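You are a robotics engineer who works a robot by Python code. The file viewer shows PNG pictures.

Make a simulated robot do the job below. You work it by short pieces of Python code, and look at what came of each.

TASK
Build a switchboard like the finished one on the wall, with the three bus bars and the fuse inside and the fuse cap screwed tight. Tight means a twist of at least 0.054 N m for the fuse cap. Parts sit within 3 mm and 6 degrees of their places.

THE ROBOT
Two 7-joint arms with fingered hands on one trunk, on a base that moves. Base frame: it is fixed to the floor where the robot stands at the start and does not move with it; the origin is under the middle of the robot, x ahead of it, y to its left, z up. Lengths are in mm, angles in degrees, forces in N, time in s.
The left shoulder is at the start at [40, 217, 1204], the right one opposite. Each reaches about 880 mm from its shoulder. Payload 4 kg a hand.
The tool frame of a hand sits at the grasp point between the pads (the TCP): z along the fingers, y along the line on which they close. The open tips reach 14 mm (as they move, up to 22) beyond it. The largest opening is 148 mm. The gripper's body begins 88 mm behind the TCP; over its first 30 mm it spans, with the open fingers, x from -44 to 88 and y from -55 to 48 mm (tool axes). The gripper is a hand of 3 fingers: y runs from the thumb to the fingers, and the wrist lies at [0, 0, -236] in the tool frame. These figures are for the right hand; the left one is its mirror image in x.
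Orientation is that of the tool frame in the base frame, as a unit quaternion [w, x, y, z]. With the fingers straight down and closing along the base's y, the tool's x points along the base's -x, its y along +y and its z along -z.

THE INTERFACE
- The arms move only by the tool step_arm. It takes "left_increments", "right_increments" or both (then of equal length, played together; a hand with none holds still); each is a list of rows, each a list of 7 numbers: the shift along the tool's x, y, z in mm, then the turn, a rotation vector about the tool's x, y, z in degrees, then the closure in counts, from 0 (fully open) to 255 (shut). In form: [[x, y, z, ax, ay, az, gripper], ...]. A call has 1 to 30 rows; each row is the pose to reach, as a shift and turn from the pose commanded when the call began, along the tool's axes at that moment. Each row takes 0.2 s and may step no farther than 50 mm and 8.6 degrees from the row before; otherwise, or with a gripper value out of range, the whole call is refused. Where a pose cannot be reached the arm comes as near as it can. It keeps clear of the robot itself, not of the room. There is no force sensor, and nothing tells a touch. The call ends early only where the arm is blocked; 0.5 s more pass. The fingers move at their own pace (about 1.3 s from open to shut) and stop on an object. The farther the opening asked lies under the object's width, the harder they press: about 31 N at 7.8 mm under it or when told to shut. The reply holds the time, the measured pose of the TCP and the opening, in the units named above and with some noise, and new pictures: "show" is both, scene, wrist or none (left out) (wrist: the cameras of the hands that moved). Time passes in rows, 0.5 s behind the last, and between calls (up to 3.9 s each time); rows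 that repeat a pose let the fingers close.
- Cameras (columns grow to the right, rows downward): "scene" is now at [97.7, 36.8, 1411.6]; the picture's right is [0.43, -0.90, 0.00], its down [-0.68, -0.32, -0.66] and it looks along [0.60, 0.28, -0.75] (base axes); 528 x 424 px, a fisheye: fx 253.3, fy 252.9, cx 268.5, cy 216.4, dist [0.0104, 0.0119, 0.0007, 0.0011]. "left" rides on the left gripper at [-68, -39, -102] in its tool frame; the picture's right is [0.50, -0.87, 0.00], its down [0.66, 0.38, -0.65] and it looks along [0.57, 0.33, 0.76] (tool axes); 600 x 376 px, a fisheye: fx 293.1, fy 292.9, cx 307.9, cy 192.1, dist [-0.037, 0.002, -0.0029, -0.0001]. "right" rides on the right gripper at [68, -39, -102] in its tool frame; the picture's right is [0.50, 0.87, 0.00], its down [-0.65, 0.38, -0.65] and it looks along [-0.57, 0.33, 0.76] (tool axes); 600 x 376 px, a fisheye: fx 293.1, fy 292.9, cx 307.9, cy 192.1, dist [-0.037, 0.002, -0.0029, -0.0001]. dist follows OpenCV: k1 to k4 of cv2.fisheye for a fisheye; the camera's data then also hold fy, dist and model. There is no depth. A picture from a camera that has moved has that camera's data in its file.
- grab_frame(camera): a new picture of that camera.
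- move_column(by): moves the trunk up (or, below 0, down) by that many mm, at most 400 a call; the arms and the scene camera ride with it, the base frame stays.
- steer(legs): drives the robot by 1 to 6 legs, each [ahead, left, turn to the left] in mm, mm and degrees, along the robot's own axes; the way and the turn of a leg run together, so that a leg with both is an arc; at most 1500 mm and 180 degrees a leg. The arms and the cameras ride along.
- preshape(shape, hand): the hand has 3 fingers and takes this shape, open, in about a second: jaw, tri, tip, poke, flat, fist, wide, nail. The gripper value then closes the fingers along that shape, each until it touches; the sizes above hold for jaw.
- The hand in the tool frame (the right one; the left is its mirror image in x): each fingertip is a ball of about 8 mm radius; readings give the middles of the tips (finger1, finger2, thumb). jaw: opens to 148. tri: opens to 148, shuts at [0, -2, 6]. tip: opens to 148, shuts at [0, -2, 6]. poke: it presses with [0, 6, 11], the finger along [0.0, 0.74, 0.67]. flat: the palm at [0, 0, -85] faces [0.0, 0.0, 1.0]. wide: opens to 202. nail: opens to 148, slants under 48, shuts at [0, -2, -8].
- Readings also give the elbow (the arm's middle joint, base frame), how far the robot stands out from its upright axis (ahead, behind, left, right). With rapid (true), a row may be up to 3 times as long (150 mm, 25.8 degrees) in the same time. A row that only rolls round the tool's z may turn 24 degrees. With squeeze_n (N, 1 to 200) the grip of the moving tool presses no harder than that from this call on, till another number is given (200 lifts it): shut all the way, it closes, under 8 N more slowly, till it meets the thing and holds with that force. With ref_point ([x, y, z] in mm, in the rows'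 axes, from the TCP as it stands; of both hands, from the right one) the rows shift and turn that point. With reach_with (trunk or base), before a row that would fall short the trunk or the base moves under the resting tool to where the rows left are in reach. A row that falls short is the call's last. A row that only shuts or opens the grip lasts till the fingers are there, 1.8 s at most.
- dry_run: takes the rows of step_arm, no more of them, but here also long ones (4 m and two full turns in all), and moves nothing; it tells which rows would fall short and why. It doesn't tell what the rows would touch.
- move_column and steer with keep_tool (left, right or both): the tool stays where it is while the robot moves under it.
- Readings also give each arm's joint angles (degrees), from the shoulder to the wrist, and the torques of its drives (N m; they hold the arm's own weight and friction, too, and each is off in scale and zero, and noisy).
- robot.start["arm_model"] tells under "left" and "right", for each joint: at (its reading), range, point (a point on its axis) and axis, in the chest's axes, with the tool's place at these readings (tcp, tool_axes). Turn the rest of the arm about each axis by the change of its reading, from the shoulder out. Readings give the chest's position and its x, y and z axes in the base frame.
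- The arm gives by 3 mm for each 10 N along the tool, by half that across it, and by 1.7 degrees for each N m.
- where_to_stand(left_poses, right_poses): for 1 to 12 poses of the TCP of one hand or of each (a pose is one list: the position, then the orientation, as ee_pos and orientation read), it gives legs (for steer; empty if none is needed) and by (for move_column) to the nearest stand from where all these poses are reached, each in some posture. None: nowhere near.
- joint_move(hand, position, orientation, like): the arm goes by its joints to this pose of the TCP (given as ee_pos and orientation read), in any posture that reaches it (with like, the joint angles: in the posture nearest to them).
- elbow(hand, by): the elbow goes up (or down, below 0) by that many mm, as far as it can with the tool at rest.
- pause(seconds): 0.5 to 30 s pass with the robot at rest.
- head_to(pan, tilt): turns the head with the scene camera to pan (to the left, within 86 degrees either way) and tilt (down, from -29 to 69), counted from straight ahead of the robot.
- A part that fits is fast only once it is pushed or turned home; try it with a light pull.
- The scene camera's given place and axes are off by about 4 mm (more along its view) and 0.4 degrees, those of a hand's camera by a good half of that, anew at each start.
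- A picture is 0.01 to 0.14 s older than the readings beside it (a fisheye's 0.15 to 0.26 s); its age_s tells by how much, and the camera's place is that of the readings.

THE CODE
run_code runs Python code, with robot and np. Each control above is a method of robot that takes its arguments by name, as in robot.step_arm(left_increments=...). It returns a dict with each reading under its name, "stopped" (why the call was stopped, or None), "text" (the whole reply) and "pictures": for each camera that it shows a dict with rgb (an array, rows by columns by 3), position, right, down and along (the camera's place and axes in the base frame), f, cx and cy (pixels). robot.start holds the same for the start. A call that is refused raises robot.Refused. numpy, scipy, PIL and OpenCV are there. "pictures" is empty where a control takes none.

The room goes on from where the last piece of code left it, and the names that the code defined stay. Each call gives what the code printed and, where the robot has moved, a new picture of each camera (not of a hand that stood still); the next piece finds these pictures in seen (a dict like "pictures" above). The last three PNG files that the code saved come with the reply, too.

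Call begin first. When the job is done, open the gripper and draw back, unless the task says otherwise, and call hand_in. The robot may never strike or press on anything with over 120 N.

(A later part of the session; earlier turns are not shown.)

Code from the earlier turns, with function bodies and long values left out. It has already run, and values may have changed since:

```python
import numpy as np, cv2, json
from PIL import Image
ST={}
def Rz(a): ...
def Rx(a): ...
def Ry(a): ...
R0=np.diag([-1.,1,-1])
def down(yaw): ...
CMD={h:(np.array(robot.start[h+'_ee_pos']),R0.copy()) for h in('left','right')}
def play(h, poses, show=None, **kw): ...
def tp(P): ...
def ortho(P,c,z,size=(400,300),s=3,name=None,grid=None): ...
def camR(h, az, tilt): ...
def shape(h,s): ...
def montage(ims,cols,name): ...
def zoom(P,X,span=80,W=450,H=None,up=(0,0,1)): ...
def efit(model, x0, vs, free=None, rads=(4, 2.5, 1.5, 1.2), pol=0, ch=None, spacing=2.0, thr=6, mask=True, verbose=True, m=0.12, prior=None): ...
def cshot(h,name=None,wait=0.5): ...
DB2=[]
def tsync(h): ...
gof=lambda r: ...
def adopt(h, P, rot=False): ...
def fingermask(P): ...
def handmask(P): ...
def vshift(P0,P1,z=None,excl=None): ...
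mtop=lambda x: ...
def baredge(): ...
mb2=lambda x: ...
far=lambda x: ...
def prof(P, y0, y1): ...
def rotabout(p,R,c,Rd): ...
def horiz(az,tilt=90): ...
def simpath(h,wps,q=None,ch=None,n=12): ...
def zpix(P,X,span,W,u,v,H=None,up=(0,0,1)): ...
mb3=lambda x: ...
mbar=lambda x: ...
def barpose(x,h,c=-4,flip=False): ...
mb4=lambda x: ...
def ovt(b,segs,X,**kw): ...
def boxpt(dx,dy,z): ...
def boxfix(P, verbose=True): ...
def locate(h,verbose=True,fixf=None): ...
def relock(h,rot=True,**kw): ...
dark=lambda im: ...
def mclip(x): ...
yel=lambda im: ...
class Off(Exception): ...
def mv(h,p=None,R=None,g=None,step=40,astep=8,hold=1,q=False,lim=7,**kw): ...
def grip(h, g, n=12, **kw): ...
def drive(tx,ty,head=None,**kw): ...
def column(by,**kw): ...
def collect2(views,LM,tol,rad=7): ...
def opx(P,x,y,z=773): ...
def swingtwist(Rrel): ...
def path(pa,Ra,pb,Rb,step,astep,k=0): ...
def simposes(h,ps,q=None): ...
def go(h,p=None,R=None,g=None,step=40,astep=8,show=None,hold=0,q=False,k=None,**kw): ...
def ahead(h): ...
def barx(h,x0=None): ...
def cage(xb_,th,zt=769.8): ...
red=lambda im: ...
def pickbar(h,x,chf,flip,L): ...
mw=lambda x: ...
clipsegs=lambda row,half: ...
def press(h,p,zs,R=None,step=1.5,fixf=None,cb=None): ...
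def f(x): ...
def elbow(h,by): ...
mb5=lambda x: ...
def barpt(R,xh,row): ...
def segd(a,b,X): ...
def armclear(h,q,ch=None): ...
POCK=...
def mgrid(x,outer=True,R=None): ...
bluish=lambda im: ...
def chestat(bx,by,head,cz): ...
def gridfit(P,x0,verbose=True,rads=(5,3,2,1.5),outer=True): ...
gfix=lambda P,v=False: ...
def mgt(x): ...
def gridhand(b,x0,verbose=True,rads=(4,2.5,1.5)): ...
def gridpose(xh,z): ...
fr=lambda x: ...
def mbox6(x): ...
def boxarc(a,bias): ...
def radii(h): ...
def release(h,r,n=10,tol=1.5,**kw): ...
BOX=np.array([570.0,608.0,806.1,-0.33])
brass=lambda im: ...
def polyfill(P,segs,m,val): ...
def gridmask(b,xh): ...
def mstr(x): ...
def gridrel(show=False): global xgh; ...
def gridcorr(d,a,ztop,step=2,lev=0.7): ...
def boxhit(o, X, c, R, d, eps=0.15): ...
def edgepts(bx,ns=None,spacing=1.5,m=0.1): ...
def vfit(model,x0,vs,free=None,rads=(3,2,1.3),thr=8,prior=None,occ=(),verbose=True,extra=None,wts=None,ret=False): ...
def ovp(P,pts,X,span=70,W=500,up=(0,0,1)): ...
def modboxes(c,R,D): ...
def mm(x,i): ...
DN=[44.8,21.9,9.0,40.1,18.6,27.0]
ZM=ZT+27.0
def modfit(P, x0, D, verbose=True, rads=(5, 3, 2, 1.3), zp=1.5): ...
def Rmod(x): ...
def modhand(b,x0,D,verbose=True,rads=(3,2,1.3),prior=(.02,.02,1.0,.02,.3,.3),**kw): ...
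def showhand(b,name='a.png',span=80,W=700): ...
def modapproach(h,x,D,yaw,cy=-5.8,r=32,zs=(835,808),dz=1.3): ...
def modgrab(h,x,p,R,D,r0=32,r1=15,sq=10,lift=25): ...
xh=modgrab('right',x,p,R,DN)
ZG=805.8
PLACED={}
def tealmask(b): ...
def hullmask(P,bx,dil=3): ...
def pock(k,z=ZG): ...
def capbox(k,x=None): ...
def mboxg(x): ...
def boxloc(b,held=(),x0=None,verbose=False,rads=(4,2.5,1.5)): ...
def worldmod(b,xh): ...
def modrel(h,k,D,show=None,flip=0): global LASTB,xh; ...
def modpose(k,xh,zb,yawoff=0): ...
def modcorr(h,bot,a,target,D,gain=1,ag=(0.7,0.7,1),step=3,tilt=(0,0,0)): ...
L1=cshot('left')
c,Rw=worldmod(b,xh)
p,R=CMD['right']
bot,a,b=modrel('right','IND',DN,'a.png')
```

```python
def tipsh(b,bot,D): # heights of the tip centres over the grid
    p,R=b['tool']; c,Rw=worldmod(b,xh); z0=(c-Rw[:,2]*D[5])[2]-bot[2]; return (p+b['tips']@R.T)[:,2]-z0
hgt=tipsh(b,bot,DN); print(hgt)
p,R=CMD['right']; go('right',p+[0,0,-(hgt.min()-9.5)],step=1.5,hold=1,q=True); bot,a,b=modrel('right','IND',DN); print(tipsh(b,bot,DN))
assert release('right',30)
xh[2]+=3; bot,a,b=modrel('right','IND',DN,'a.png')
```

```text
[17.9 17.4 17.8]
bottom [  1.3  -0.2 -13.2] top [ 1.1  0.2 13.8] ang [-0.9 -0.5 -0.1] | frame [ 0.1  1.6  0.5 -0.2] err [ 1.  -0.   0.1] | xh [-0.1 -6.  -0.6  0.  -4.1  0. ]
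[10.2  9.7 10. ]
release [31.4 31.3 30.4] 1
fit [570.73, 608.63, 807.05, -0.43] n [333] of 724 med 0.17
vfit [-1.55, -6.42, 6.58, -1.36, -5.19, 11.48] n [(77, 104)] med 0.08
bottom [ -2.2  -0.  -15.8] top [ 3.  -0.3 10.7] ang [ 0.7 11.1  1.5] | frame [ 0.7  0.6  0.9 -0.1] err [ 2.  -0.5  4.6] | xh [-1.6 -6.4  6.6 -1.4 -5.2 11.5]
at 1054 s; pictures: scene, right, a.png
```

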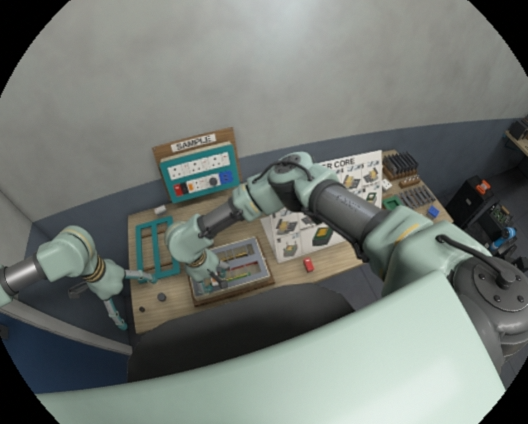

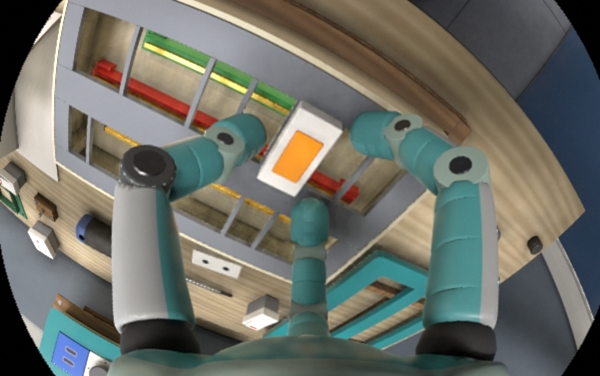

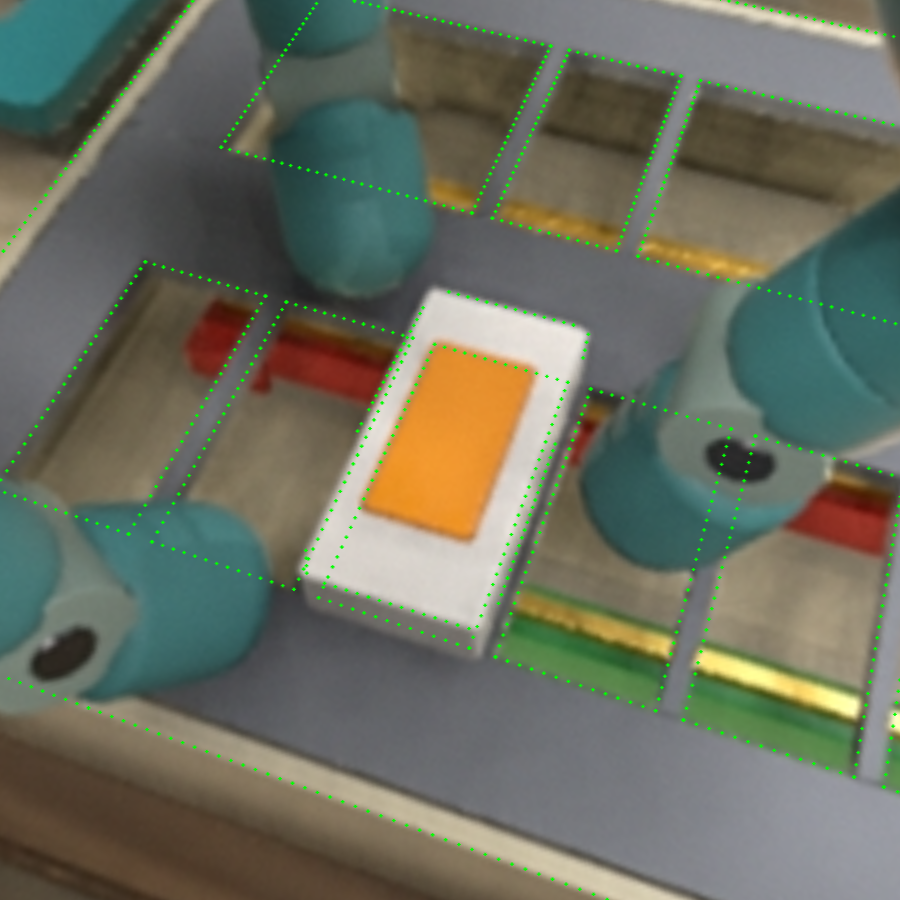

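```python
def seatfit(b,k,D,x=None,z0=9,verbose=False,rads=(3,2,1.3)):
    b['hm']=tealmask(b)
    if x is None: x=boxloc(b,[(c+[0,0,3],R,np.array(d)+[2,2,6]) for c,R,d in [capbox(k)]])
    r,u,n=POCK[k]; Rb=Rz(x[3]); o=np.array(x[:3])+Rb@np.array([33*r,22.5*u,ZG-806.1])
    occ=[(cc,RR,np.array(d)+[0.6,0.6,0]) for cc,RR,d in (capbox(j,x) for j in PLACED if j!=k)]
    y=vfit(lambda y,i:modboxes(o+Rb@y[:3],Rb@Rx(y[4])@Ry(y[5])@Rz(y[3]),D)[:1],[0,0,z0,0,0,0],[b],rads=rads,prior=[.5,.5,.02,.05,.1,.1],occ=occ,verbose=verbose)
    print(k,'seat',y.round(1),'frame',(x-BOX).round(1)); return y,x
p,R=CMD['right']; mv('right',p+[0,0,20],step=5); b=cshot('right'); y,x=seatfit(b,'IND',DN,verbose=True)
im1=ovp(b,vfit.pts[0],pock('IND')+[0,0,5],80,600)
mv('right',[*pock('IND')[:2]+[25,0],850],down(-30),g=gof(45),step=15); b=cshot('right'); y,x=seatfit(b,'IND',DN,verbose=True)
montage([im1,ovp(b,vfit.pts[0],pock('IND')+[0,0,5],80,600)],2,'a.png')
```

```text
right to [537.5 661.  838.8] err [-1.9  0.2 -0.6] [-0.1  0.2 -0.1] w 45.7 j [70, 0, -113, 84, 95, -84, 27] t 1055.2
vfit [1.19, 0.34, 7.64, 0.16, -1.12, -0.69] n [(112, 112)] med 0.07
IND seat [ 1.2  0.3  7.6  0.2 -1.1 -0.7] frame [-1.8  1.6 -0.6 -0.1]
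right to [562.2 653.2 850. ] err [ 0.4 -2.  -0.7] [-0.3  0.  -0.1] w 73.5 j [71, 4, -110, 84, 95, -80, 50] t 1057.0
vfit [0.43, -0.16, 8.76, 0.19, -0.94, 0.6] n [(112, 112)] med 0.09
IND seat [ 0.4 -0.2  8.8  0.2 -0.9  0.6] frame [-0.2 -0.3  0.2 -0.2]
at 1057 s; pictures: scene, right, a.png
```

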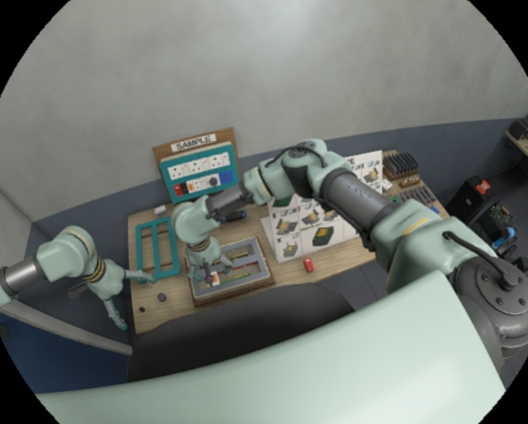

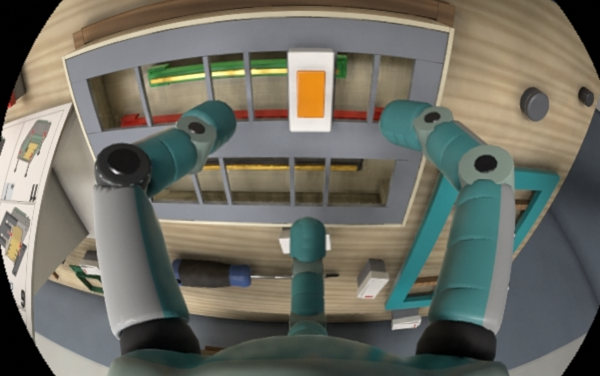

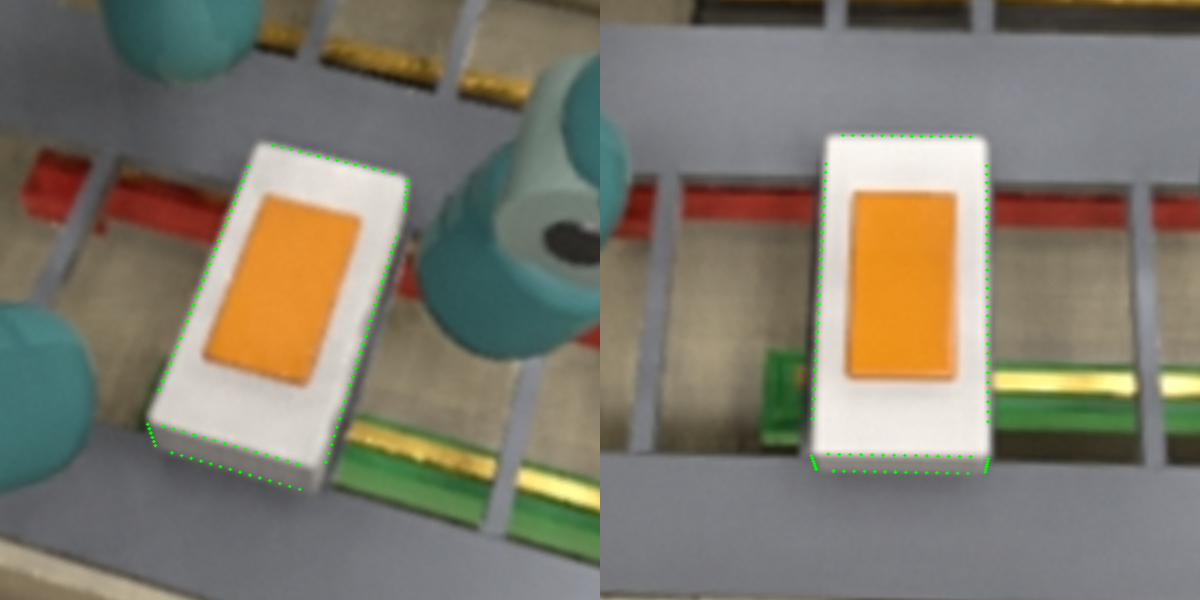

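```python
def boxlock(h,k=None,verbose=True):
    b=cshot(h); held=[] if k is None else [(c+[0,0,3],R,np.array(d)+[2,2,6]) for c,R,d in [capbox(k)]]
    x=boxloc(b,held); d=x-BOX; p=b['tool'][0]-d[:3]
    if verbose: print('  true',p.round(1),'true-cmd',(p-CMD[h][0]).round(1),'frame',d.round(1))
    return p,b
def presshome(h,k,R,off=(0,0),top=9.5,force=22,cy=2.7):
    c=pock(k)+Rz(BOX[3])@np.array([off[0],off[1],0])+R@np.array([0,cy,0]); zc=ZG+top+14
    mv(h,[c[0],c[1],max(CMD[h][0][2],zc+14)],R,step=15,q=True); grip(h,255,squeeze_n=8)
    mv(h,[c[0],c[1],zc+5],step=5,q=True); p,b=boxlock(h,k); CMD[h]=(p,R)
    mv(h,[c[0],c[1],zc+2],step=3,q=True); z=zc-4
    for i in range(5):
        r=go(h,[c[0],c[1],z],step=1.5,hold=1,q=True)
        if r['stopped']: tsync(h); raise Off('stopped')
        p,b=boxlock(h,k,False); F=(p[2]-z)/0.3; print('  press z %.1f true %.1f (over grid %.1f) F %.0f'%(z,p[2],p[2]-ZG,F),ST[h+'_fingertips'])
        if F>force-3: break
        z-=min(4,(force-F)*0.3+0.5)
    mv(h,[c[0],c[1],zc+22],step=6,q=True)
presshome('right','IND',down(BOX[3]))
b=cshot('right'); y,x=seatfit(b,'IND',DN)
```

```text
true [537.8 654.5 833.7] true-cmd [ 0.5 -1.3 -0.6] frame [-0.4 -0.1  1.7 -0.1]
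  press z 825.3 true 833.0 (over grid 27.2) F 26 [[5.0, 2.2, 5.7], [-7.2, 2.0, 5.9], [-0.8, -6.5, 5.6]]
IND seat [ 1.2  0.6  7.4  0.2 -0.5 -1.1] frame [ 0.   0.4  0.8 -0.1]
at 1069 s; pictures: scene, right
```

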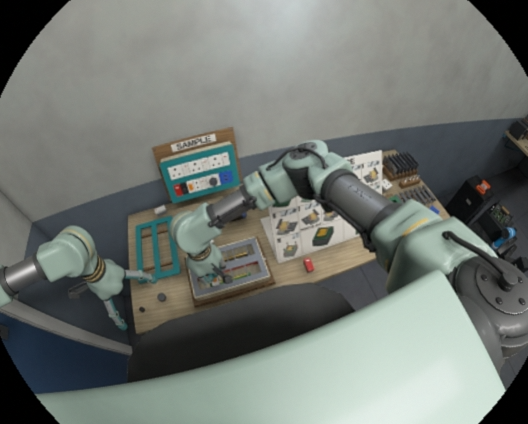

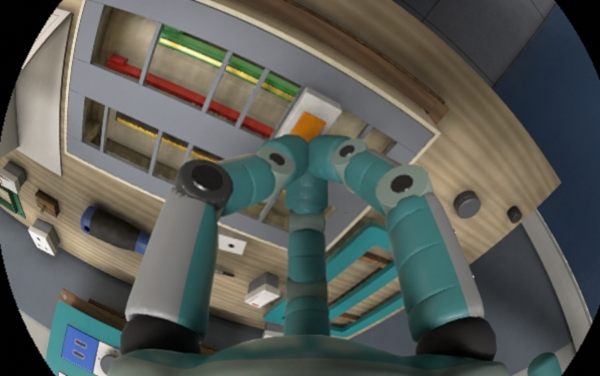

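```python
R=down(BOX[3]); c=pock('IND')-R@np.array([0,-5.8,0])
mv('right',[c[0],c[1],850],R,q=True); shape('right','nail')
for g in (140,170,185,200): print(g,grip('right',g).tolist(),ST['right_grip_width'])
grip('right',172); print(ST['right_fingertips'])
mv('right',[c[0],c[1],822],step=8,q=True); p,b=boxlock('right','IND'); CMD['right']=(p,R)
Image.fromarray(b['rgb']).resize((1200,752),Image.BICUBIC).save('a.png')
```

```text
140 [[35.6, 20.9, 3.1], [-33.9, 19.7, 2.9], [0.1, -41.3, 2.9]] 67.1
170 [[27.3, 16.3, -7.0], [-27.9, 15.5, -7.2], [-0.2, -32.8, -6.2]] 49.3
185 [[24.2, 13.5, -7.5], [-24.5, 14.1, -7.9], [0.1, -28.1, -7.8]] 40.1
200 [[20.7, 12.1, -8.1], [-22.0, 12.8, -7.3], [0.4, -23.4, -8.0]] 31.3
[[27.6, 15.7, -8.3], [-27.6, 15.5, -8.1], [0.2, -32.3, -8.0]]
  true [536.3 659.3 822.3] true-cmd [-1.   0.3  0.3] frame [ 0.2  0.3  0.2 -0.2]
at 1082 s; pictures: scene, right, a.png
```

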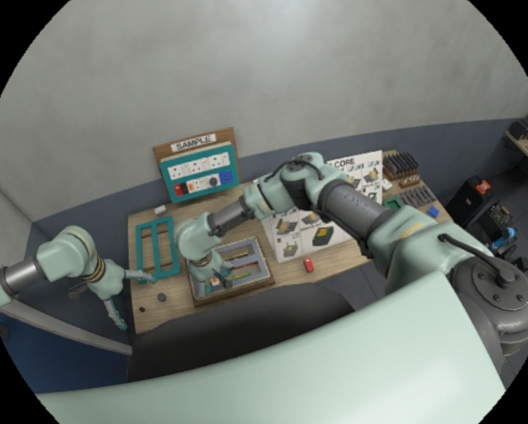

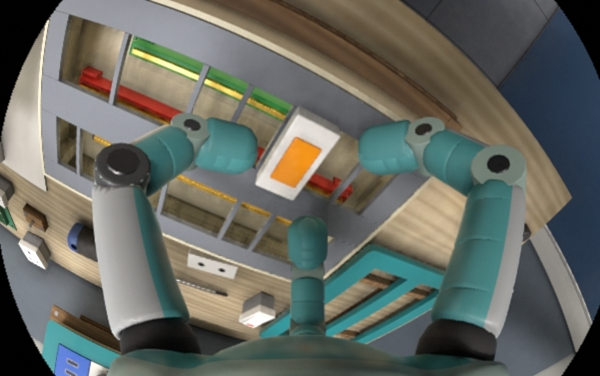

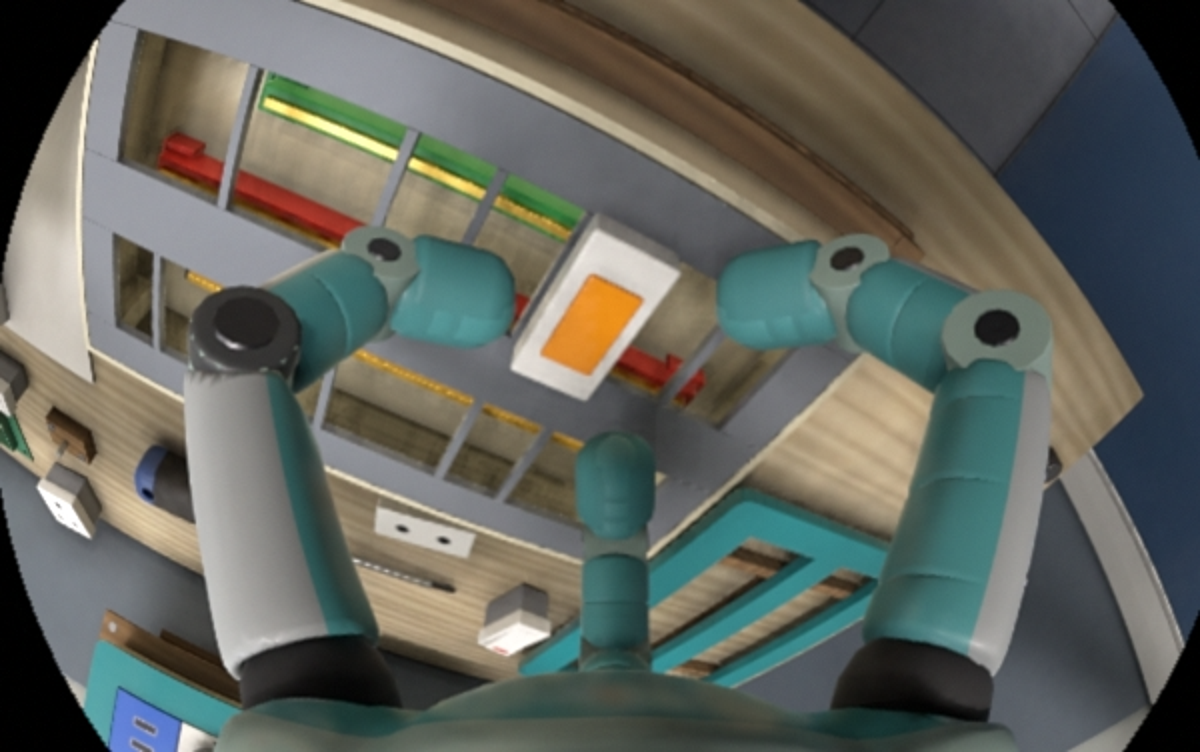

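```python
mv('right',[c[0],c[1],811],step=4,q=True); mv('right',[c[0],c[1],805.6],step=2,q=True); p,b=boxlock('right','IND')
pc,R=CMD['right']; play('right',[(pc,R,g) for g in (180,188,196,204,212,220,226,226)],squeeze_n=8); print(grip('right',226))
for dz in (0,3,6):
    go('right',pc+[0,0,dz],step=1.5,hold=1,q=True); p,b=boxlock('right','IND'); y,x=seatfit(b,'IND',DN); print(ST['right_fingertips'])
Image.fromarray(ovp(b,vfit.pts[0],pock('IND')+[0,0,5],90,700)).save('a.png')
go('right',pc+[0,0,0.5],step=2,hold=1,q=True); grip('right',172); print(ST['right_fingertips']); mv('right',[c[0],c[1],850],step=8); shape('right','jaw')
b=cshot('right'); y,x=seatfit(b,'IND',DN)
```

```text
true [537.7 658.5 806.1] true-cmd [ 0.4 -0.5  0.5] frame [ 0.3  1.3 -0.  -0.2]
[[ 17.5  10.7  -9.1]
 [-16.6  11.4  -9.2]
 [  0.6 -22.2  -9.3]]
  true [538.  659.3 805.9] true-cmd [0.8 0.4 0.3] frame [ 0.4  0.8 -0.1 -0.1]
IND seat [ 0.9  0.6  8.7  0.5 -0.  -0.2] frame [ 0.4  0.8 -0.1 -0.1]
[[17.5, 10.7, -9.1], [-16.6, 11.4, -9.2], [0.6, -22.2, -9.3]]
  true [537.8 658.8 806.7] true-cmd [ 0.5 -0.1 -1.9] frame [-0.6  0.8  1.5 -0.1]
IND seat [ 0.8  0.2  8.8  0.7  0.2 -0.3] frame [-0.6  0.8  1.5 -0.1]
[[17.5, 10.7, -9.1], [-16.9, 11.1, -9.0], [-0.3, -21.7, -8.3]]
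  true [537.4 659.1 809. ] true-cmd [ 0.1  0.1 -2.6] frame [ 0.3 -0.4  1.1  0. ]
IND seat [ 0.5  0.4 11.   0.6  1.  -0.2] frame [ 0.3 -0.4  1.1  0. ]
[[17.5, 10.7, -9.1], [-16.9, 11.1, -9.0], [0.4, -23.2, -8.4]]
[[28.3, 16.1, -7.7], [-27.6, 15.9, -8.4], [-0.7, -33.0, -8.2]]
right to [537.2 659.  850. ] err [ 0.5  0.5 -0.4] [-0.   0.   0.1] w 48.6 j [70, 4, -110, 88, 93, -81, 26] t 1098.5
IND seat [ 1.   0.6  7.6  0.8  0.1 -0.5] frame [-0.3  0.5 -0.2 -0.1]
at 1100 s; pictures: scene, right, a.png
```

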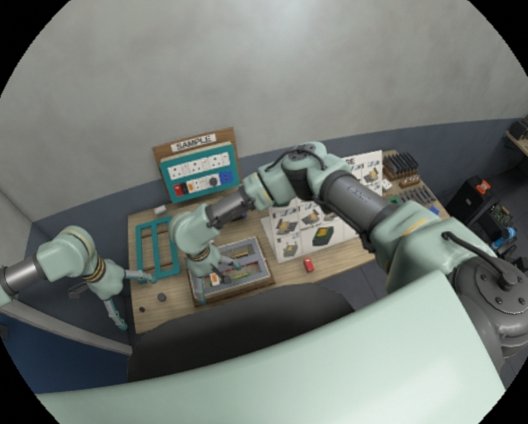

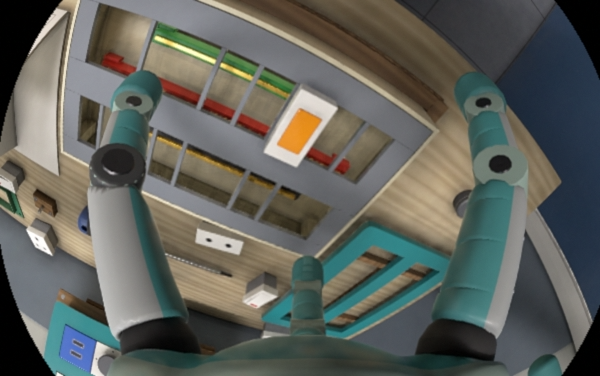

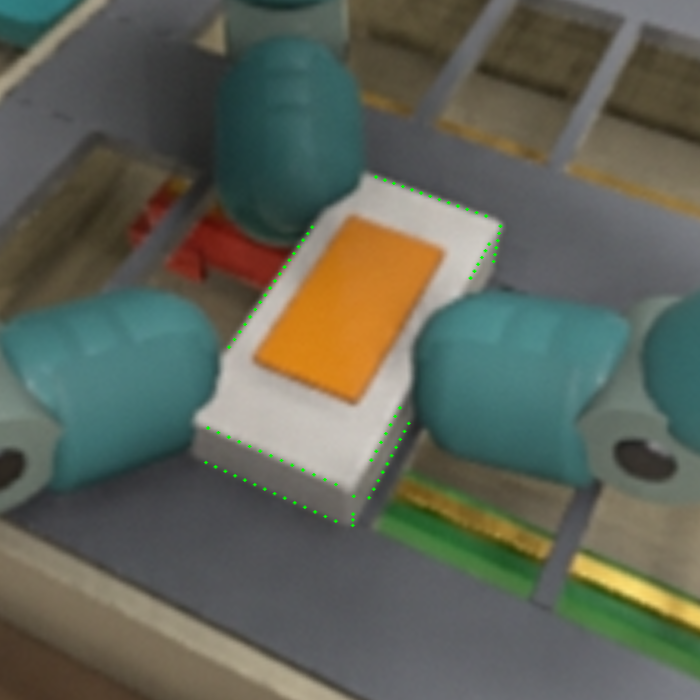

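```python
def mboxg6(x):
    R=Rz(x[3])@Ry(x[4])@Rx(x[5]); c=np.array(x[:3]); return [(c+R@a,c+R@e) for a,e in mboxg([0,0,0,0])]
def boxloc6(b,held=(),verbose=False):
    Q=dict(b); Q['hm']=fingermask(b)|hullmask(b,list(held)+[(c+[0,0,1.5],R,np.array(d)+[1,1,3]) for c,R,d in map(capbox,PLACED)],4)
    return efit(mboxg6,[*BOX,0,0],[Q],pol=1,rads=(5,3,2,1.5),spacing=3,thr=8,verbose=verbose)
held=[(c+[0,0,3],R,np.array(d)+[2,2,6]) for c,R,d in [capbox('IND')]]
for b in DB2[-4:]:
    x=boxloc6(b,held); Rb=Rz(x[3])@Ry(x[4])@Rx(x[5]); o=x[:3]+Rb@np.array([-33,45,ZG-806.1])
    y=vfit(lambda y,i:modboxes(o+Rb@y[:3],Rb@Rx(y[4])@Ry(y[5])@Rz(y[3]),DN)[:1],[0,0,9,0,0,0],[b],prior=[.5,.5,.02,.05,.1,.1],verbose=False)
    print((x-[*BOX,0,0]).round(2),'pocket z',o[2].round(1),'tool rel',(Rb.T@(b['tool'][0]-o)).round(1),'seat',y.round(1))
```

```text
[ 0.4  0.7 -0.1 -0.1  0.   0.1] pocket z 805.8 tool rel [0.7 6.2 0. ] seat [ 0.9  0.7  8.7  0.5 -0.1 -0.2]
[-0.6  0.4  1.4  0.1 -0.1  0.3] pocket z 807.4 tool rel [0.5 6.1 0.8] seat [ 1.   0.7  8.7  0.5 -0.1 -0.2]
[-0.  -0.5  2.6  0.1 -0.1  1.1] pocket z 809.2 tool rel [0.5 6.1 0.8] seat [ 0.9  0.7  8.7  0.6 -0.1 -0.1]
[-0.3  0.4 -0.2 -0.1  0.   0.1] pocket z 805.7 tool rel [ 0.5  5.8 43.6] seat [ 1.1  0.7  7.5  0.8  0.2 -0.4]
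at 1100 s; pictures: none, as the robot has not moved
```

```python
PLACED['IND']=1
def setshape(h,s,g):
    if ST[h+'_shape']!=s: shape(h,s)
    grip(h,g,squeeze_n=8)
def nailgrab(h,x,p,R,D,g0=172,g1=226,sq=8,lift=25,ztop=-8.6):
    mv(h,p+[0,0,8],R,step=6,q=True); mv(h,p,R,step=4,q=True)
    A=cshot(h); A['hm']=tealmask(A); t=R.T@(x[:3]-p); xh=modhand(A,[*t,0,0,0],D,prior=(.02,.02,0.7,.02,3,3)); e=A['tool'][0]-p; print('  open, in tool',xh.round(1),'err',e.round(1))
    d=(xh[:3]-t)*[1,1,0.7]
    assert np.abs(d).max()<3.5
    if np.abs(d).max()>0.8: p=p+R@d; mv(h,p,R,q=True)
    gs=list(range(g0+7,g1,7))+[g1]*3
    play(h,[(p,R,g) for g in gs],squeeze_n=sq); print('  ',grip(h,g1).round(1).tolist())
    mv(h,p+[0,0,lift],step=6,q=True); b=cshot(h); b['hm']=tealmask(b); xh=modhand(b,[*t,*xh[3:]],D,rads=(5,3,2,1.3)); print('  ',ST[h+'_fingertips']); showhand(b); return xh
print(ST['right_shape'])
mv('right',[520,600,880],step=25,q=True); setshape('right','nail',172); mv('right',[490,360,880],step=30)
x,p,R=modapproach('right',[496.8,354.5,ZM,-2.4],DN,-2.4,zs=(830,800),dz=-8.6); print(x,p)
xh=nailgrab('right',x,p,R,DN)
```

```text
jaw
right to [490. 360. 880.] err [2.4 0.1 1.2] [0.  0.  0.1] w 48.6 j [75, 52, -116, 120, 82, -75, 9] t 1108.9
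vfit [498.03, 356.4, 785.51, -2.18] n [(180, 183)] med 0.2
  moved [ 1.2  1.9 -2.7  0.2] err [ 0.5 -0.9  0.6]
vfit [497.12, 356.38, 788.72, -2.41] n [(143, 188)] med 0.14
  moved [-0.9 -0.   3.2 -0.2] err [-0.3  1.8  0. ]
[497.1 356.4 788.7  -2.4] [497.4 362.2 780.1]
vfit [-0.47, -5.91, -8.65, 0.36, -0.09, 0.65] n [(181, 203)] med 0.1
  open, in tool [-0.5 -5.9 -8.6  0.4 -0.1  0.7] err [ 1.1 -0.2  0.8]
   [[15.1, 11.3, -9.2], [-14.9, 10.8, -10.1], [-0.2, -23.2, -8.3]]
vfit [-0.56, -6.13, -8.71, -0.38, -0.81, 0.83] n [(131, 199)] med 0.11
   [[15.1, 11.3, -9.2], [-14.9, 10.8, -10.1], [-0.4, -22.6, -8.7]]
at 1122 s; pictures: scene, right, b.png, a.png
```

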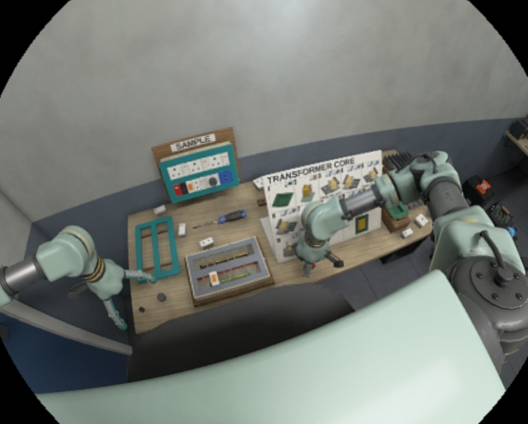

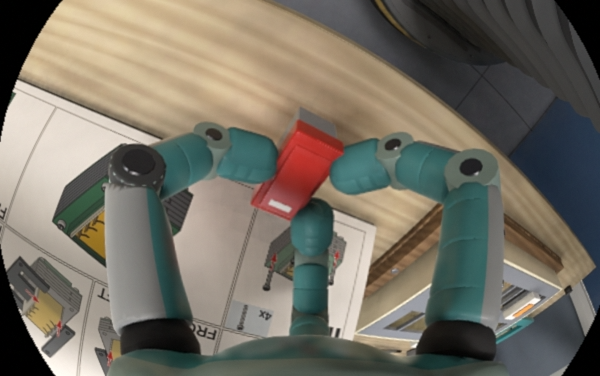

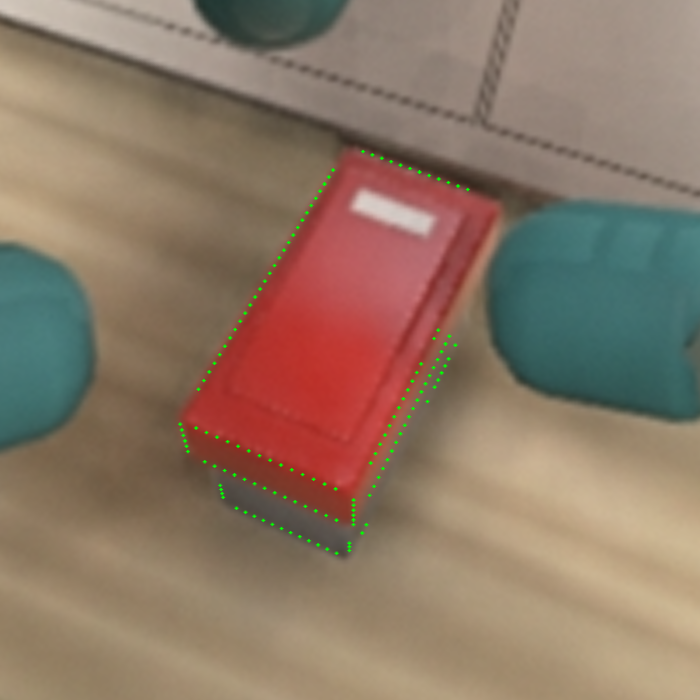

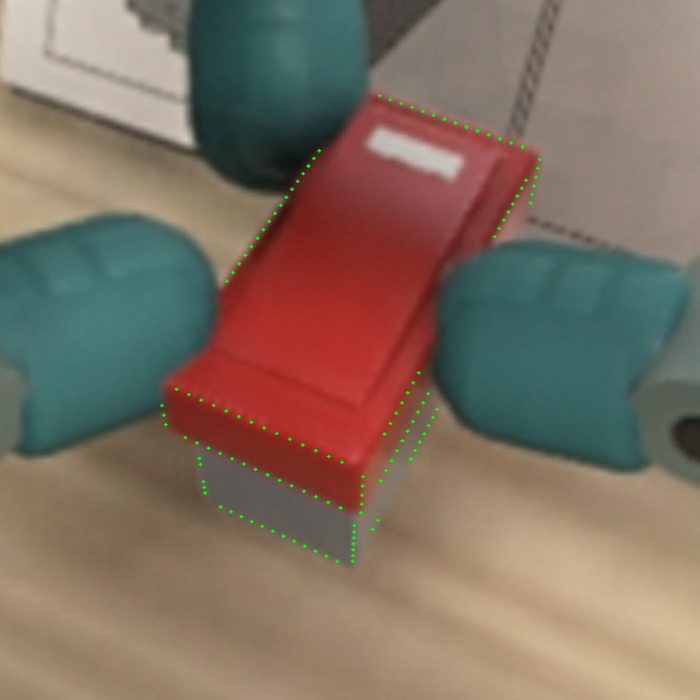

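```python
def vbias(b):
    v=b['tool'][0]-b['position']; v[2]=0; return 0.8*v/np.linalg.norm(v)
def enter(h,k,D,tries=6,tilt=(0,0,0)):
    global bot,a,b
    bot,a,b=modrel(h,k,D); B0=vbias(b)
    modcorr(h,bot,a,B0+[0,0,4],D,ag=(1,1,1),step=4,tilt=tilt); bot,a,b=modrel(h,k,D)
    modcorr(h,bot,a,B0+[0,0,1.5],D,gain=0.7,ag=(.5,.5,.7),step=2,tilt=tilt); bot,a,b=modrel(h,k,D)
    for i in range(tries):
        z0=bot[2]; modcorr(h,bot,a,B0+[0,0,-3.2],D,gain=0.55,ag=(.2,.2,.3),step=1,tilt=tilt); bot,a,b=modrel(h,k,D)
        if bot[2]<-2.0: print('  IN'); return True
        # blocked: slide toward the middle under the light load
        p,R=CMD[h]; v=b['tool'][0]+b['tool'][1]@[0,-6,20]-b['position']; e=(bot-v*bot[2]/v[2]-B0)*[1,1,0]; print('  blocked, offset',e.round(2))
        n=np.linalg.norm(e); s=-e*(1+0.7/max(n,0.2))
        go(h,p+s+[0,0,0.8],step=0.6,hold=1,q=True); bot,a,b=modrel(h,k,D)
        if bot[2]<-1.6:
            go(h,p-e+[0,0,-1],step=1,hold=1,q=True); bot,a,b=modrel(h,k,D)
            if bot[2]<-2.8: print('  IN'); return True
        p,R=CMD[h]; go(h,p+[0,0,4],step=2,hold=1,q=True); bot,a,b=modrel(h,k,D)
    return False
def carry(h,k,yawoff,z=880):
    p,R=CMD[h]; mv(h,[p[0],p[1],max(z,p[2])],step=20,q=True)
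    p,R=modpose(k,xh,22,yawoff); print('tool yaw',np.degrees(np.arctan2(*(R@R0.T)[[1,0],0])).round(1))
    mv(h,[p[0],p[1],z],R,step=25); mv(h,p,R,step=12,q=True)
mv('left',[480,940,1020],down(-180),g=200,step=30,q=True)
carry('right','RED',180); print(enter('right','RED',DN)); bot,a,b=modrel('right','RED',DN,'a.png')
```

```text
tool yaw -0.7
right to [537.1 704.2 880. ] err [ 0.6 -0.1 -0.6] [ 0.1 -0.1  0.2] w 26.3 j [74, -2, -110, 85, 97, -84, 29] t 1128.9
bottom [ 1.  -1.3 21.6] top [ 0.8 -0.7 48.6] ang [-1.3 -0.4  0. ] | frame [-0.3  0.4 -0.4  0.1] err [ 0.5  0.3 -0.7] | xh [-0.4 -6.7 -8.6 -0.3  0.5  0.5]
bottom [-0.  -0.1  4.2] top [-0.1  0.  31.1] ang [-0.4 -0.2  0.5] | frame [ 0.3  0.4  1.7 -0.2] err [ 0.7 -0.1  1.6] | xh [-0.5 -6.6 -8.5 -0.7  0.6  0.5]
bottom [0.4 0.7 1.7] top [ 0.7  0.6 28.7] ang [ 0.1  0.8 -0.5] | frame [ 0.4  0.5 -0.3 -0.2] err [ 0.9  0.5 -0.2] | xh [-0.6 -6.7 -8.5 -0.1  0.7  1. ]
bottom [ 0.6  0.3 -4.1] top [ 0.8  0.1 22.9] ang [ 0.3  0.4 -0. ] | frame [-0.2  0.4  1.2 -0. ] err [-0.1 -0.2  0.6] | xh [-0.7 -6.6 -8.4 -0.6  0.2  0.6]
  IN
True
fit [569.78, 608.44, 807.22, -0.32] n [270] of 686 med 0.17
vfit [-0.73, -6.58, -8.3, -0.59, 0.08, 0.65] n [(97, 155)] med 0.11
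bottom [ 0.7  0.3 -4.1] top [ 0.9  0.1 22.9] ang [0.5 0.4 0. ] | frame [-0.2  0.4  1.1 -0. ] err [-0.1 -0.2  0.6] | xh [-0.7 -6.6 -8.3 -0.6  0.1  0.6]
at 1137 s; pictures: scene, right, left, a.png
```

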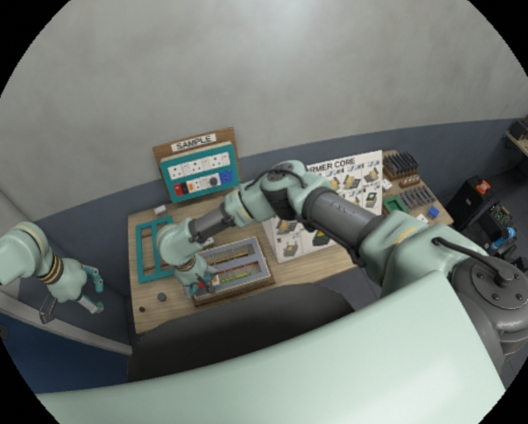

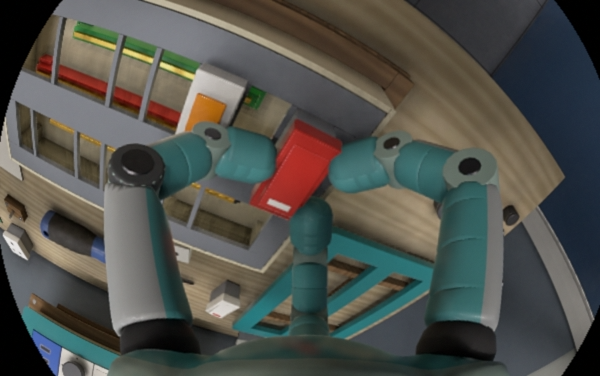

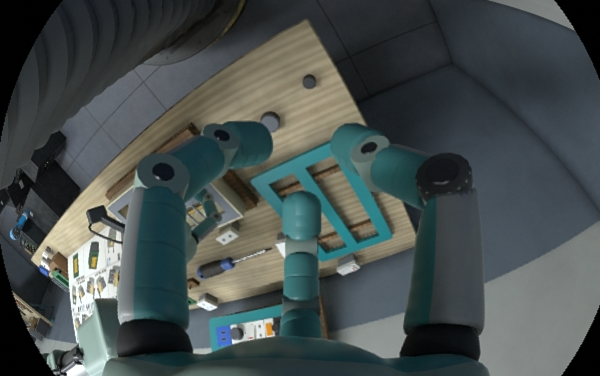

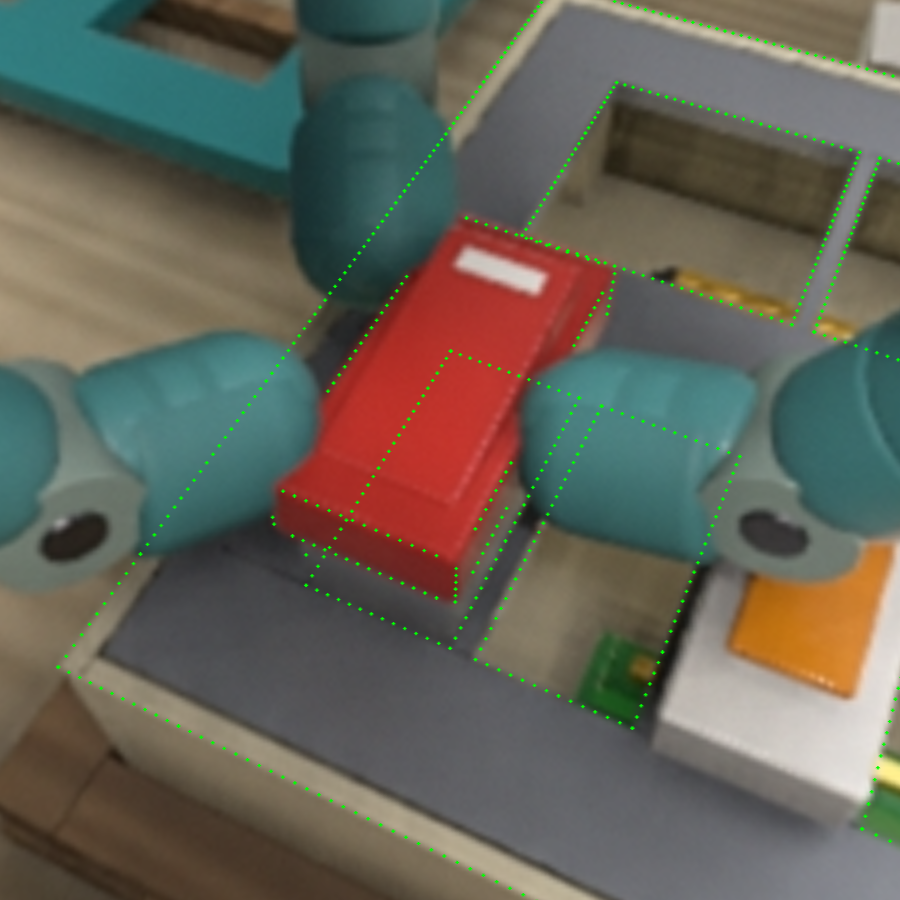

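```python
def presshome(h,k,R,off=(0,0),top=9.5,force=24,cy=2.7):
    c=pock(k)+Rz(BOX[3])@np.array([off[0],off[1],0])+R@np.array([0,cy,0]); zc=ZG+top+17.5
    mv(h,[c[0],c[1],max(CMD[h][0][2],zc+14)],R,step=15,q=True); setshape(h,'jaw',255)
    mv(h,[c[0],c[1],zc+6],step=5,q=True); p,b=boxlock(h,k); CMD[h]=(p,R)
    mv(h,[c[0],c[1],zc+3],step=3,q=True); z=zc-3
    for i in range(6):
        r=go(h,[c[0],c[1],z],step=1.5,hold=1,q=True)
        if r['stopped']: tsync(h); raise Off('stopped')
        p,b=boxlock(h,k,False); F=(p[2]-z)/0.3; print('  press z %.1f true %.1f (over grid %.1f) F %.0f'%(z,p[2],p[2]-ZG,F),ST[h+'_fingertips'])
        if F>force-3: break
        z-=min(4,(force-F)*0.3+0.5)
    mv(h,[c[0],c[1],zc+22],step=6,q=True)
def dropin(h,k,D,tcp_over=4.0,g=178):
    global bot,a,b
    p,R=CMD[h]; c,Rw=worldmod(b,xh); over=b['tool'][0][2]-((c-Rw[:,2]*D[5])[2]-bot[2])
    go(h,p+[0,0,-(over-tcp_over)],step=1.5,hold=1,q=True); bot,a,b=modrel(h,k,D)
    assert release(h,(82-0.2902*g),tol=2.2)
    p,R=CMD[h]; mv(h,p+[0,0,12],step=3,q=True); mv(h,p+[0,0,40],step=10,q=True)
    b=cshot(h); y,x=seatfit(b,k,D); Image.fromarray(ovp(b,vfit.pts[0],pock(k)+[0,0,5],100,700)).save('a.png'); return y
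y=dropin('right','RED',DN); assert y[2]<10.5 and np.abs(y[4:]).max()<3
presshome('right','RED',down(BOX[3]),off=(-8,0),top=10); PLACED['RED']=1
b=cshot('right'); y,x=seatfit(b,'RED',DN)
```

```text
bottom [  1.4  -0.  -12.7] top [ 1.1  0.3 14.3] ang [-0.7 -0.7  0.2] | frame [ 0.4  1.2  0.1 -0. ] err [0.8 0.3 1.3] | xh [-0.6 -6.2 -8.6 -0.7  1.1 -0.3]
release [29.7 30.1 30.5] 0
RED seat [ 1.1  0.9  7.  -0.1 -0.8 -0.1] frame [-0.1  0.8  0.9  0. ]
  true [529.3 700.5 838.3] true-cmd [-0.1 -0.4 -1. ] frame [-0.4  1.   0.8 -0.1]
  press z 830.3 true 832.8 (over grid 27.0) F 8 [[5.7, 2.7, 7.1], [-5.8, 2.8, 5.6], [0.9, -7.5, 6.3]]
  press z 826.3 true 832.4 (over grid 26.6) F 20 [[5.7, 2.7, 7.1], [-5.4, 1.5, 5.7], [0.9, -7.5, 6.3]]
  press z 824.7 true 832.3 (over grid 26.5) F 25 [[5.7, 2.7, 7.1], [-5.4, 1.5, 5.7], [0.9, -7.5, 6.3]]
RED seat [ 2.1  1.2  5.5  0.6  2.  -0.4] frame [ 0.3  1.2  1.4 -0.1]
at 1161 s; pictures: scene, right, a.png
```

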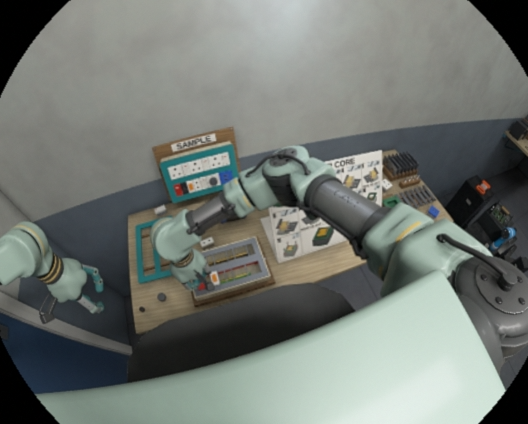

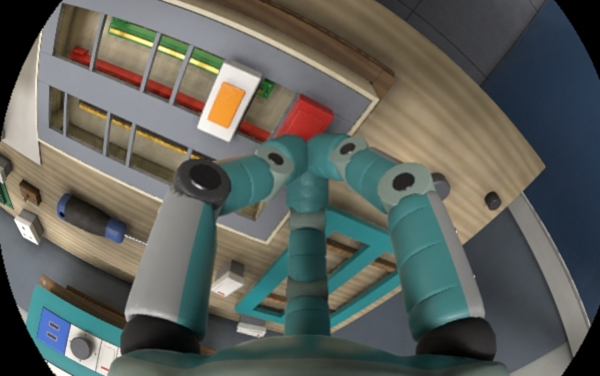

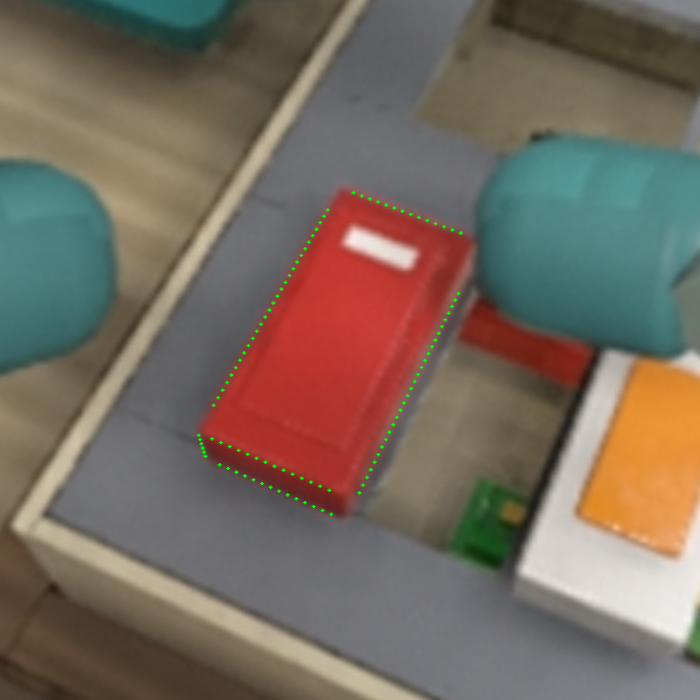

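```python
p,R=CMD['right']; mv('right',[p[0],p[1],900],step=20,q=True); mv('right',[490,380,1070],down(0),g=200,step=35)
drive(215,610)
mv('left',[600,800,950],down(-200),g=gof(60),step=30); mv('left',[715,690,860],down(-240),step=25)
n1=cshot('left','n1'); print(ST['stands out'])
xP=modfit(n1,[687.2,650,ZM,98.6],DN); im1=ovp(n1,vfit.pts[0],[687,650,778],100,500)
xA=modfit(n1,[768,727,ZM,0],DN,rads=(8,5,3,2,1.3)); im2=ovp(n1,vfit.pts[0],[768,727,778],100,500)
montage([im1,im2],2,'a.png')
Image.fromarray(ortho(n1,(740,710),781,(220,200),4,grid=10)).save('b.png')
```

```text
right to [ 490.  380. 1070.] err [ 1.2 -0.7  3.2] [-0.1  0.   0.1] w 31.5 j [103, 55, -111, 134, 115, -92, 17] t 1165.4
base [215.1 612.5  10.1] None t 1167.4
left to [600. 800. 950.] err [0.2 1.4 1.4] [ 0.1  0.2 -0.1] w 102.4 j [75, 44, -100, 122, 98, -95, -1] t 1169.8
left to [715. 690. 860.] err [ 1.6 -0.   0.6] [-0.1 -0.2 -0.2] w 102.4 j [66, 18, -94, 81, 94, -89, -58] t 1172.2
[578.0, 276.0, 371.0, 571.0]
vfit [686.71, 648.85, 788.13, 98.27] n [(146, 204)] med 0.09
vfit [772.61, 722.4, 779.55, -11.71] n [(105, 125)] med 0.13
at 1173 s; pictures: scene, right, left, a.png, b.png
```

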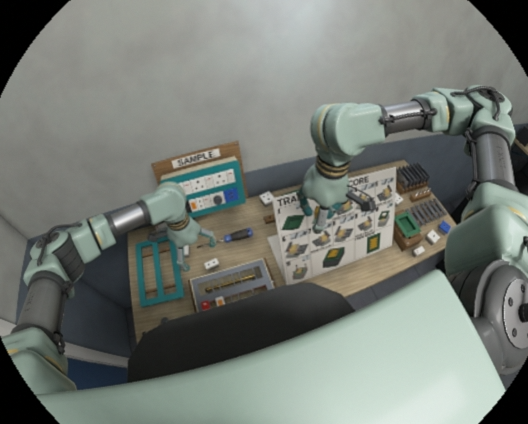

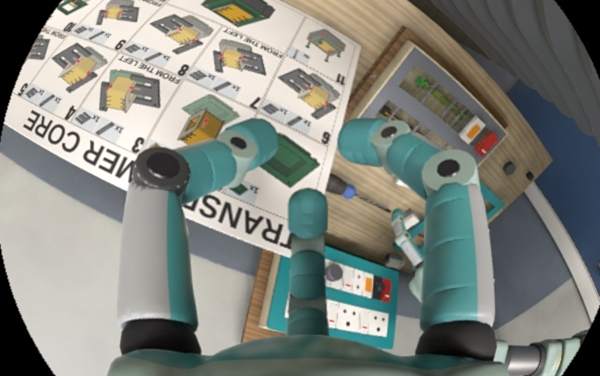

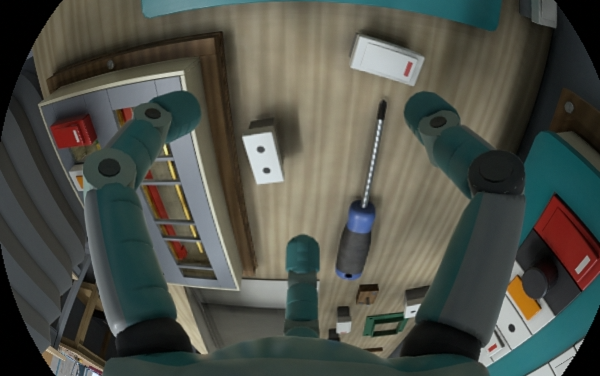

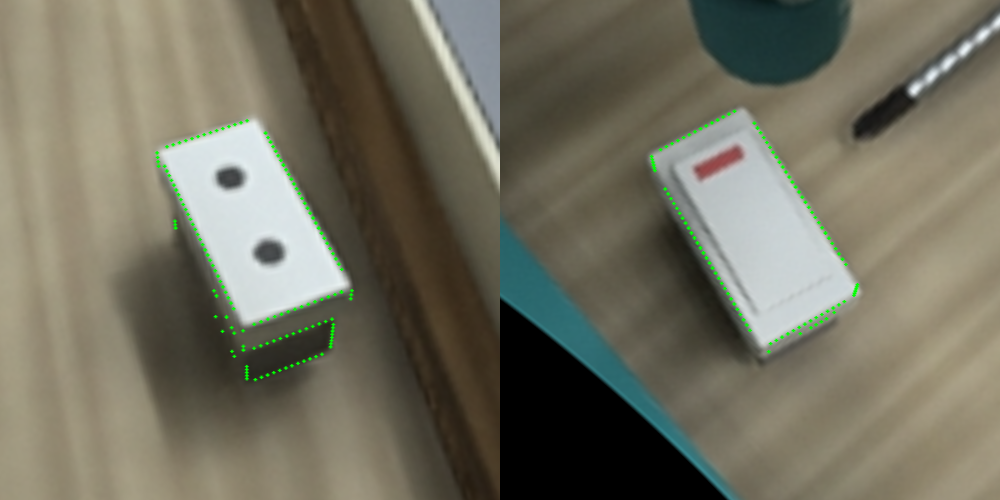

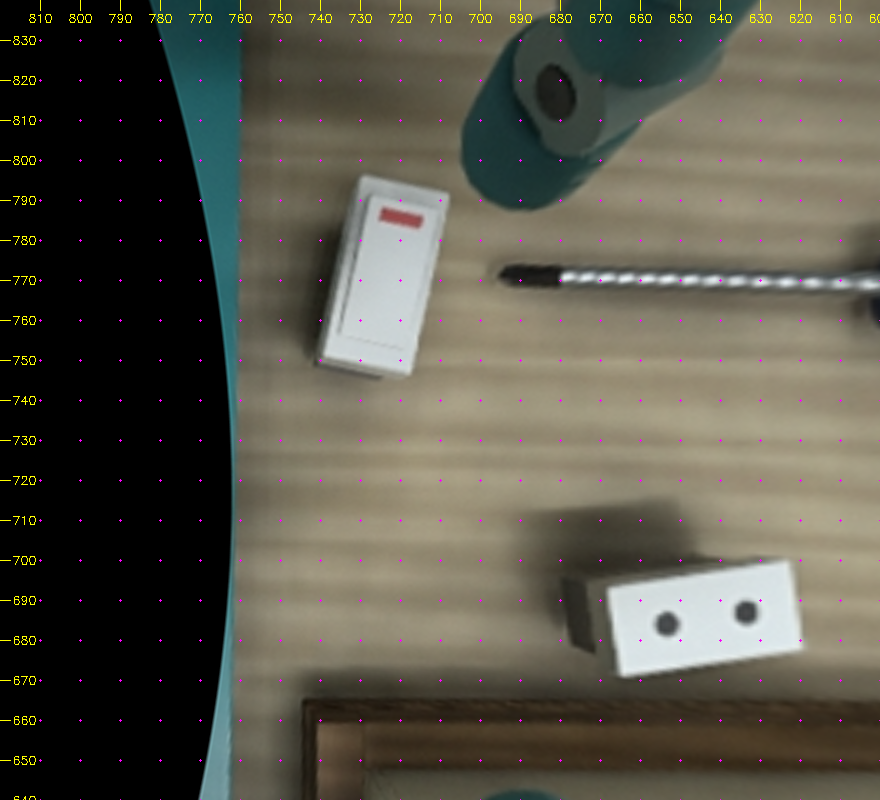

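```python
def modfit(P,x0,D,verbose=True,rads=(5,3,2,1.3),zp=1.5):
    m=lambda x,i:modboxes(x[:3],Rz(x[3]),D)
    x=vfit(m,x0,[P],rads=rads,free=[0,1,3],verbose=False)
    y=vfit(m,x,[P],rads=(2,1.3),prior=[.02,.02,zp,.02],verbose=verbose)
    return y if abs(y[2]-x[2])<2 else x
adopt('left',n1); R=down(-270+BOX[3])
mv('left',[682.3,649,850],R,g=gof(32),step=15); grip('left',gof(32),squeeze_n=5)
mv('left',[682.3,649,822],step=10,q=True)
A=cshot('left'); xP=modfit(A,[686.7,648.9,ZM,98.3],DN); d=boxloc(A)-BOX; print(d,A['tool'][0]-CMD['left'][0]); adopt('left',A)
p=np.array([xP[0]-4.4,xP[1],793.0+d[2]*0.5]); print(p,'rim x',BOX[0]+d[0]+75.1)
mv('left',p+[0,0,10],step=5,q=True); mv('left',p,step=2.5); A=cshot('left'); print(A['tool'][0]-p,A['tips'].tolist(),boxloc(A)-BOX)
Image.fromarray(zoom(A,[675,650,790],130,800)).save('a.png')
```

```text
left to [682.3 649.  850. ] err [-0.5 -2.2 -2.3] [-0.2  0.3  0. ] w 46.8 j [63, 15, -96, 84, 92, -90, -81] t 1174.2
vfit [686.15, 648.85, 787.69, 98.59] n [(136, 198)] med 0.22
[-0.2 -0.9 -0.2  0.1] [-1.4 -2.  -1.9]
[681.8 648.8 792.9] rim x 644.941126153959
left to [681.8 648.8 792.9] err [0.6 1.7 1. ] [-0.4  0.2  0.1] w 46.8 j [58, 13, -95, 75, 86, -84, -88] t 1179.3
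[0.6 1.8 1. ] [[-29.0, 15.8, 5.6], [27.7, 16.8, 6.2], [0.9, -32.2, 6.4]] [ 0.6 -0.5 -0.3 -0.1]
at 1180 s; pictures: scene, left, a.png
```

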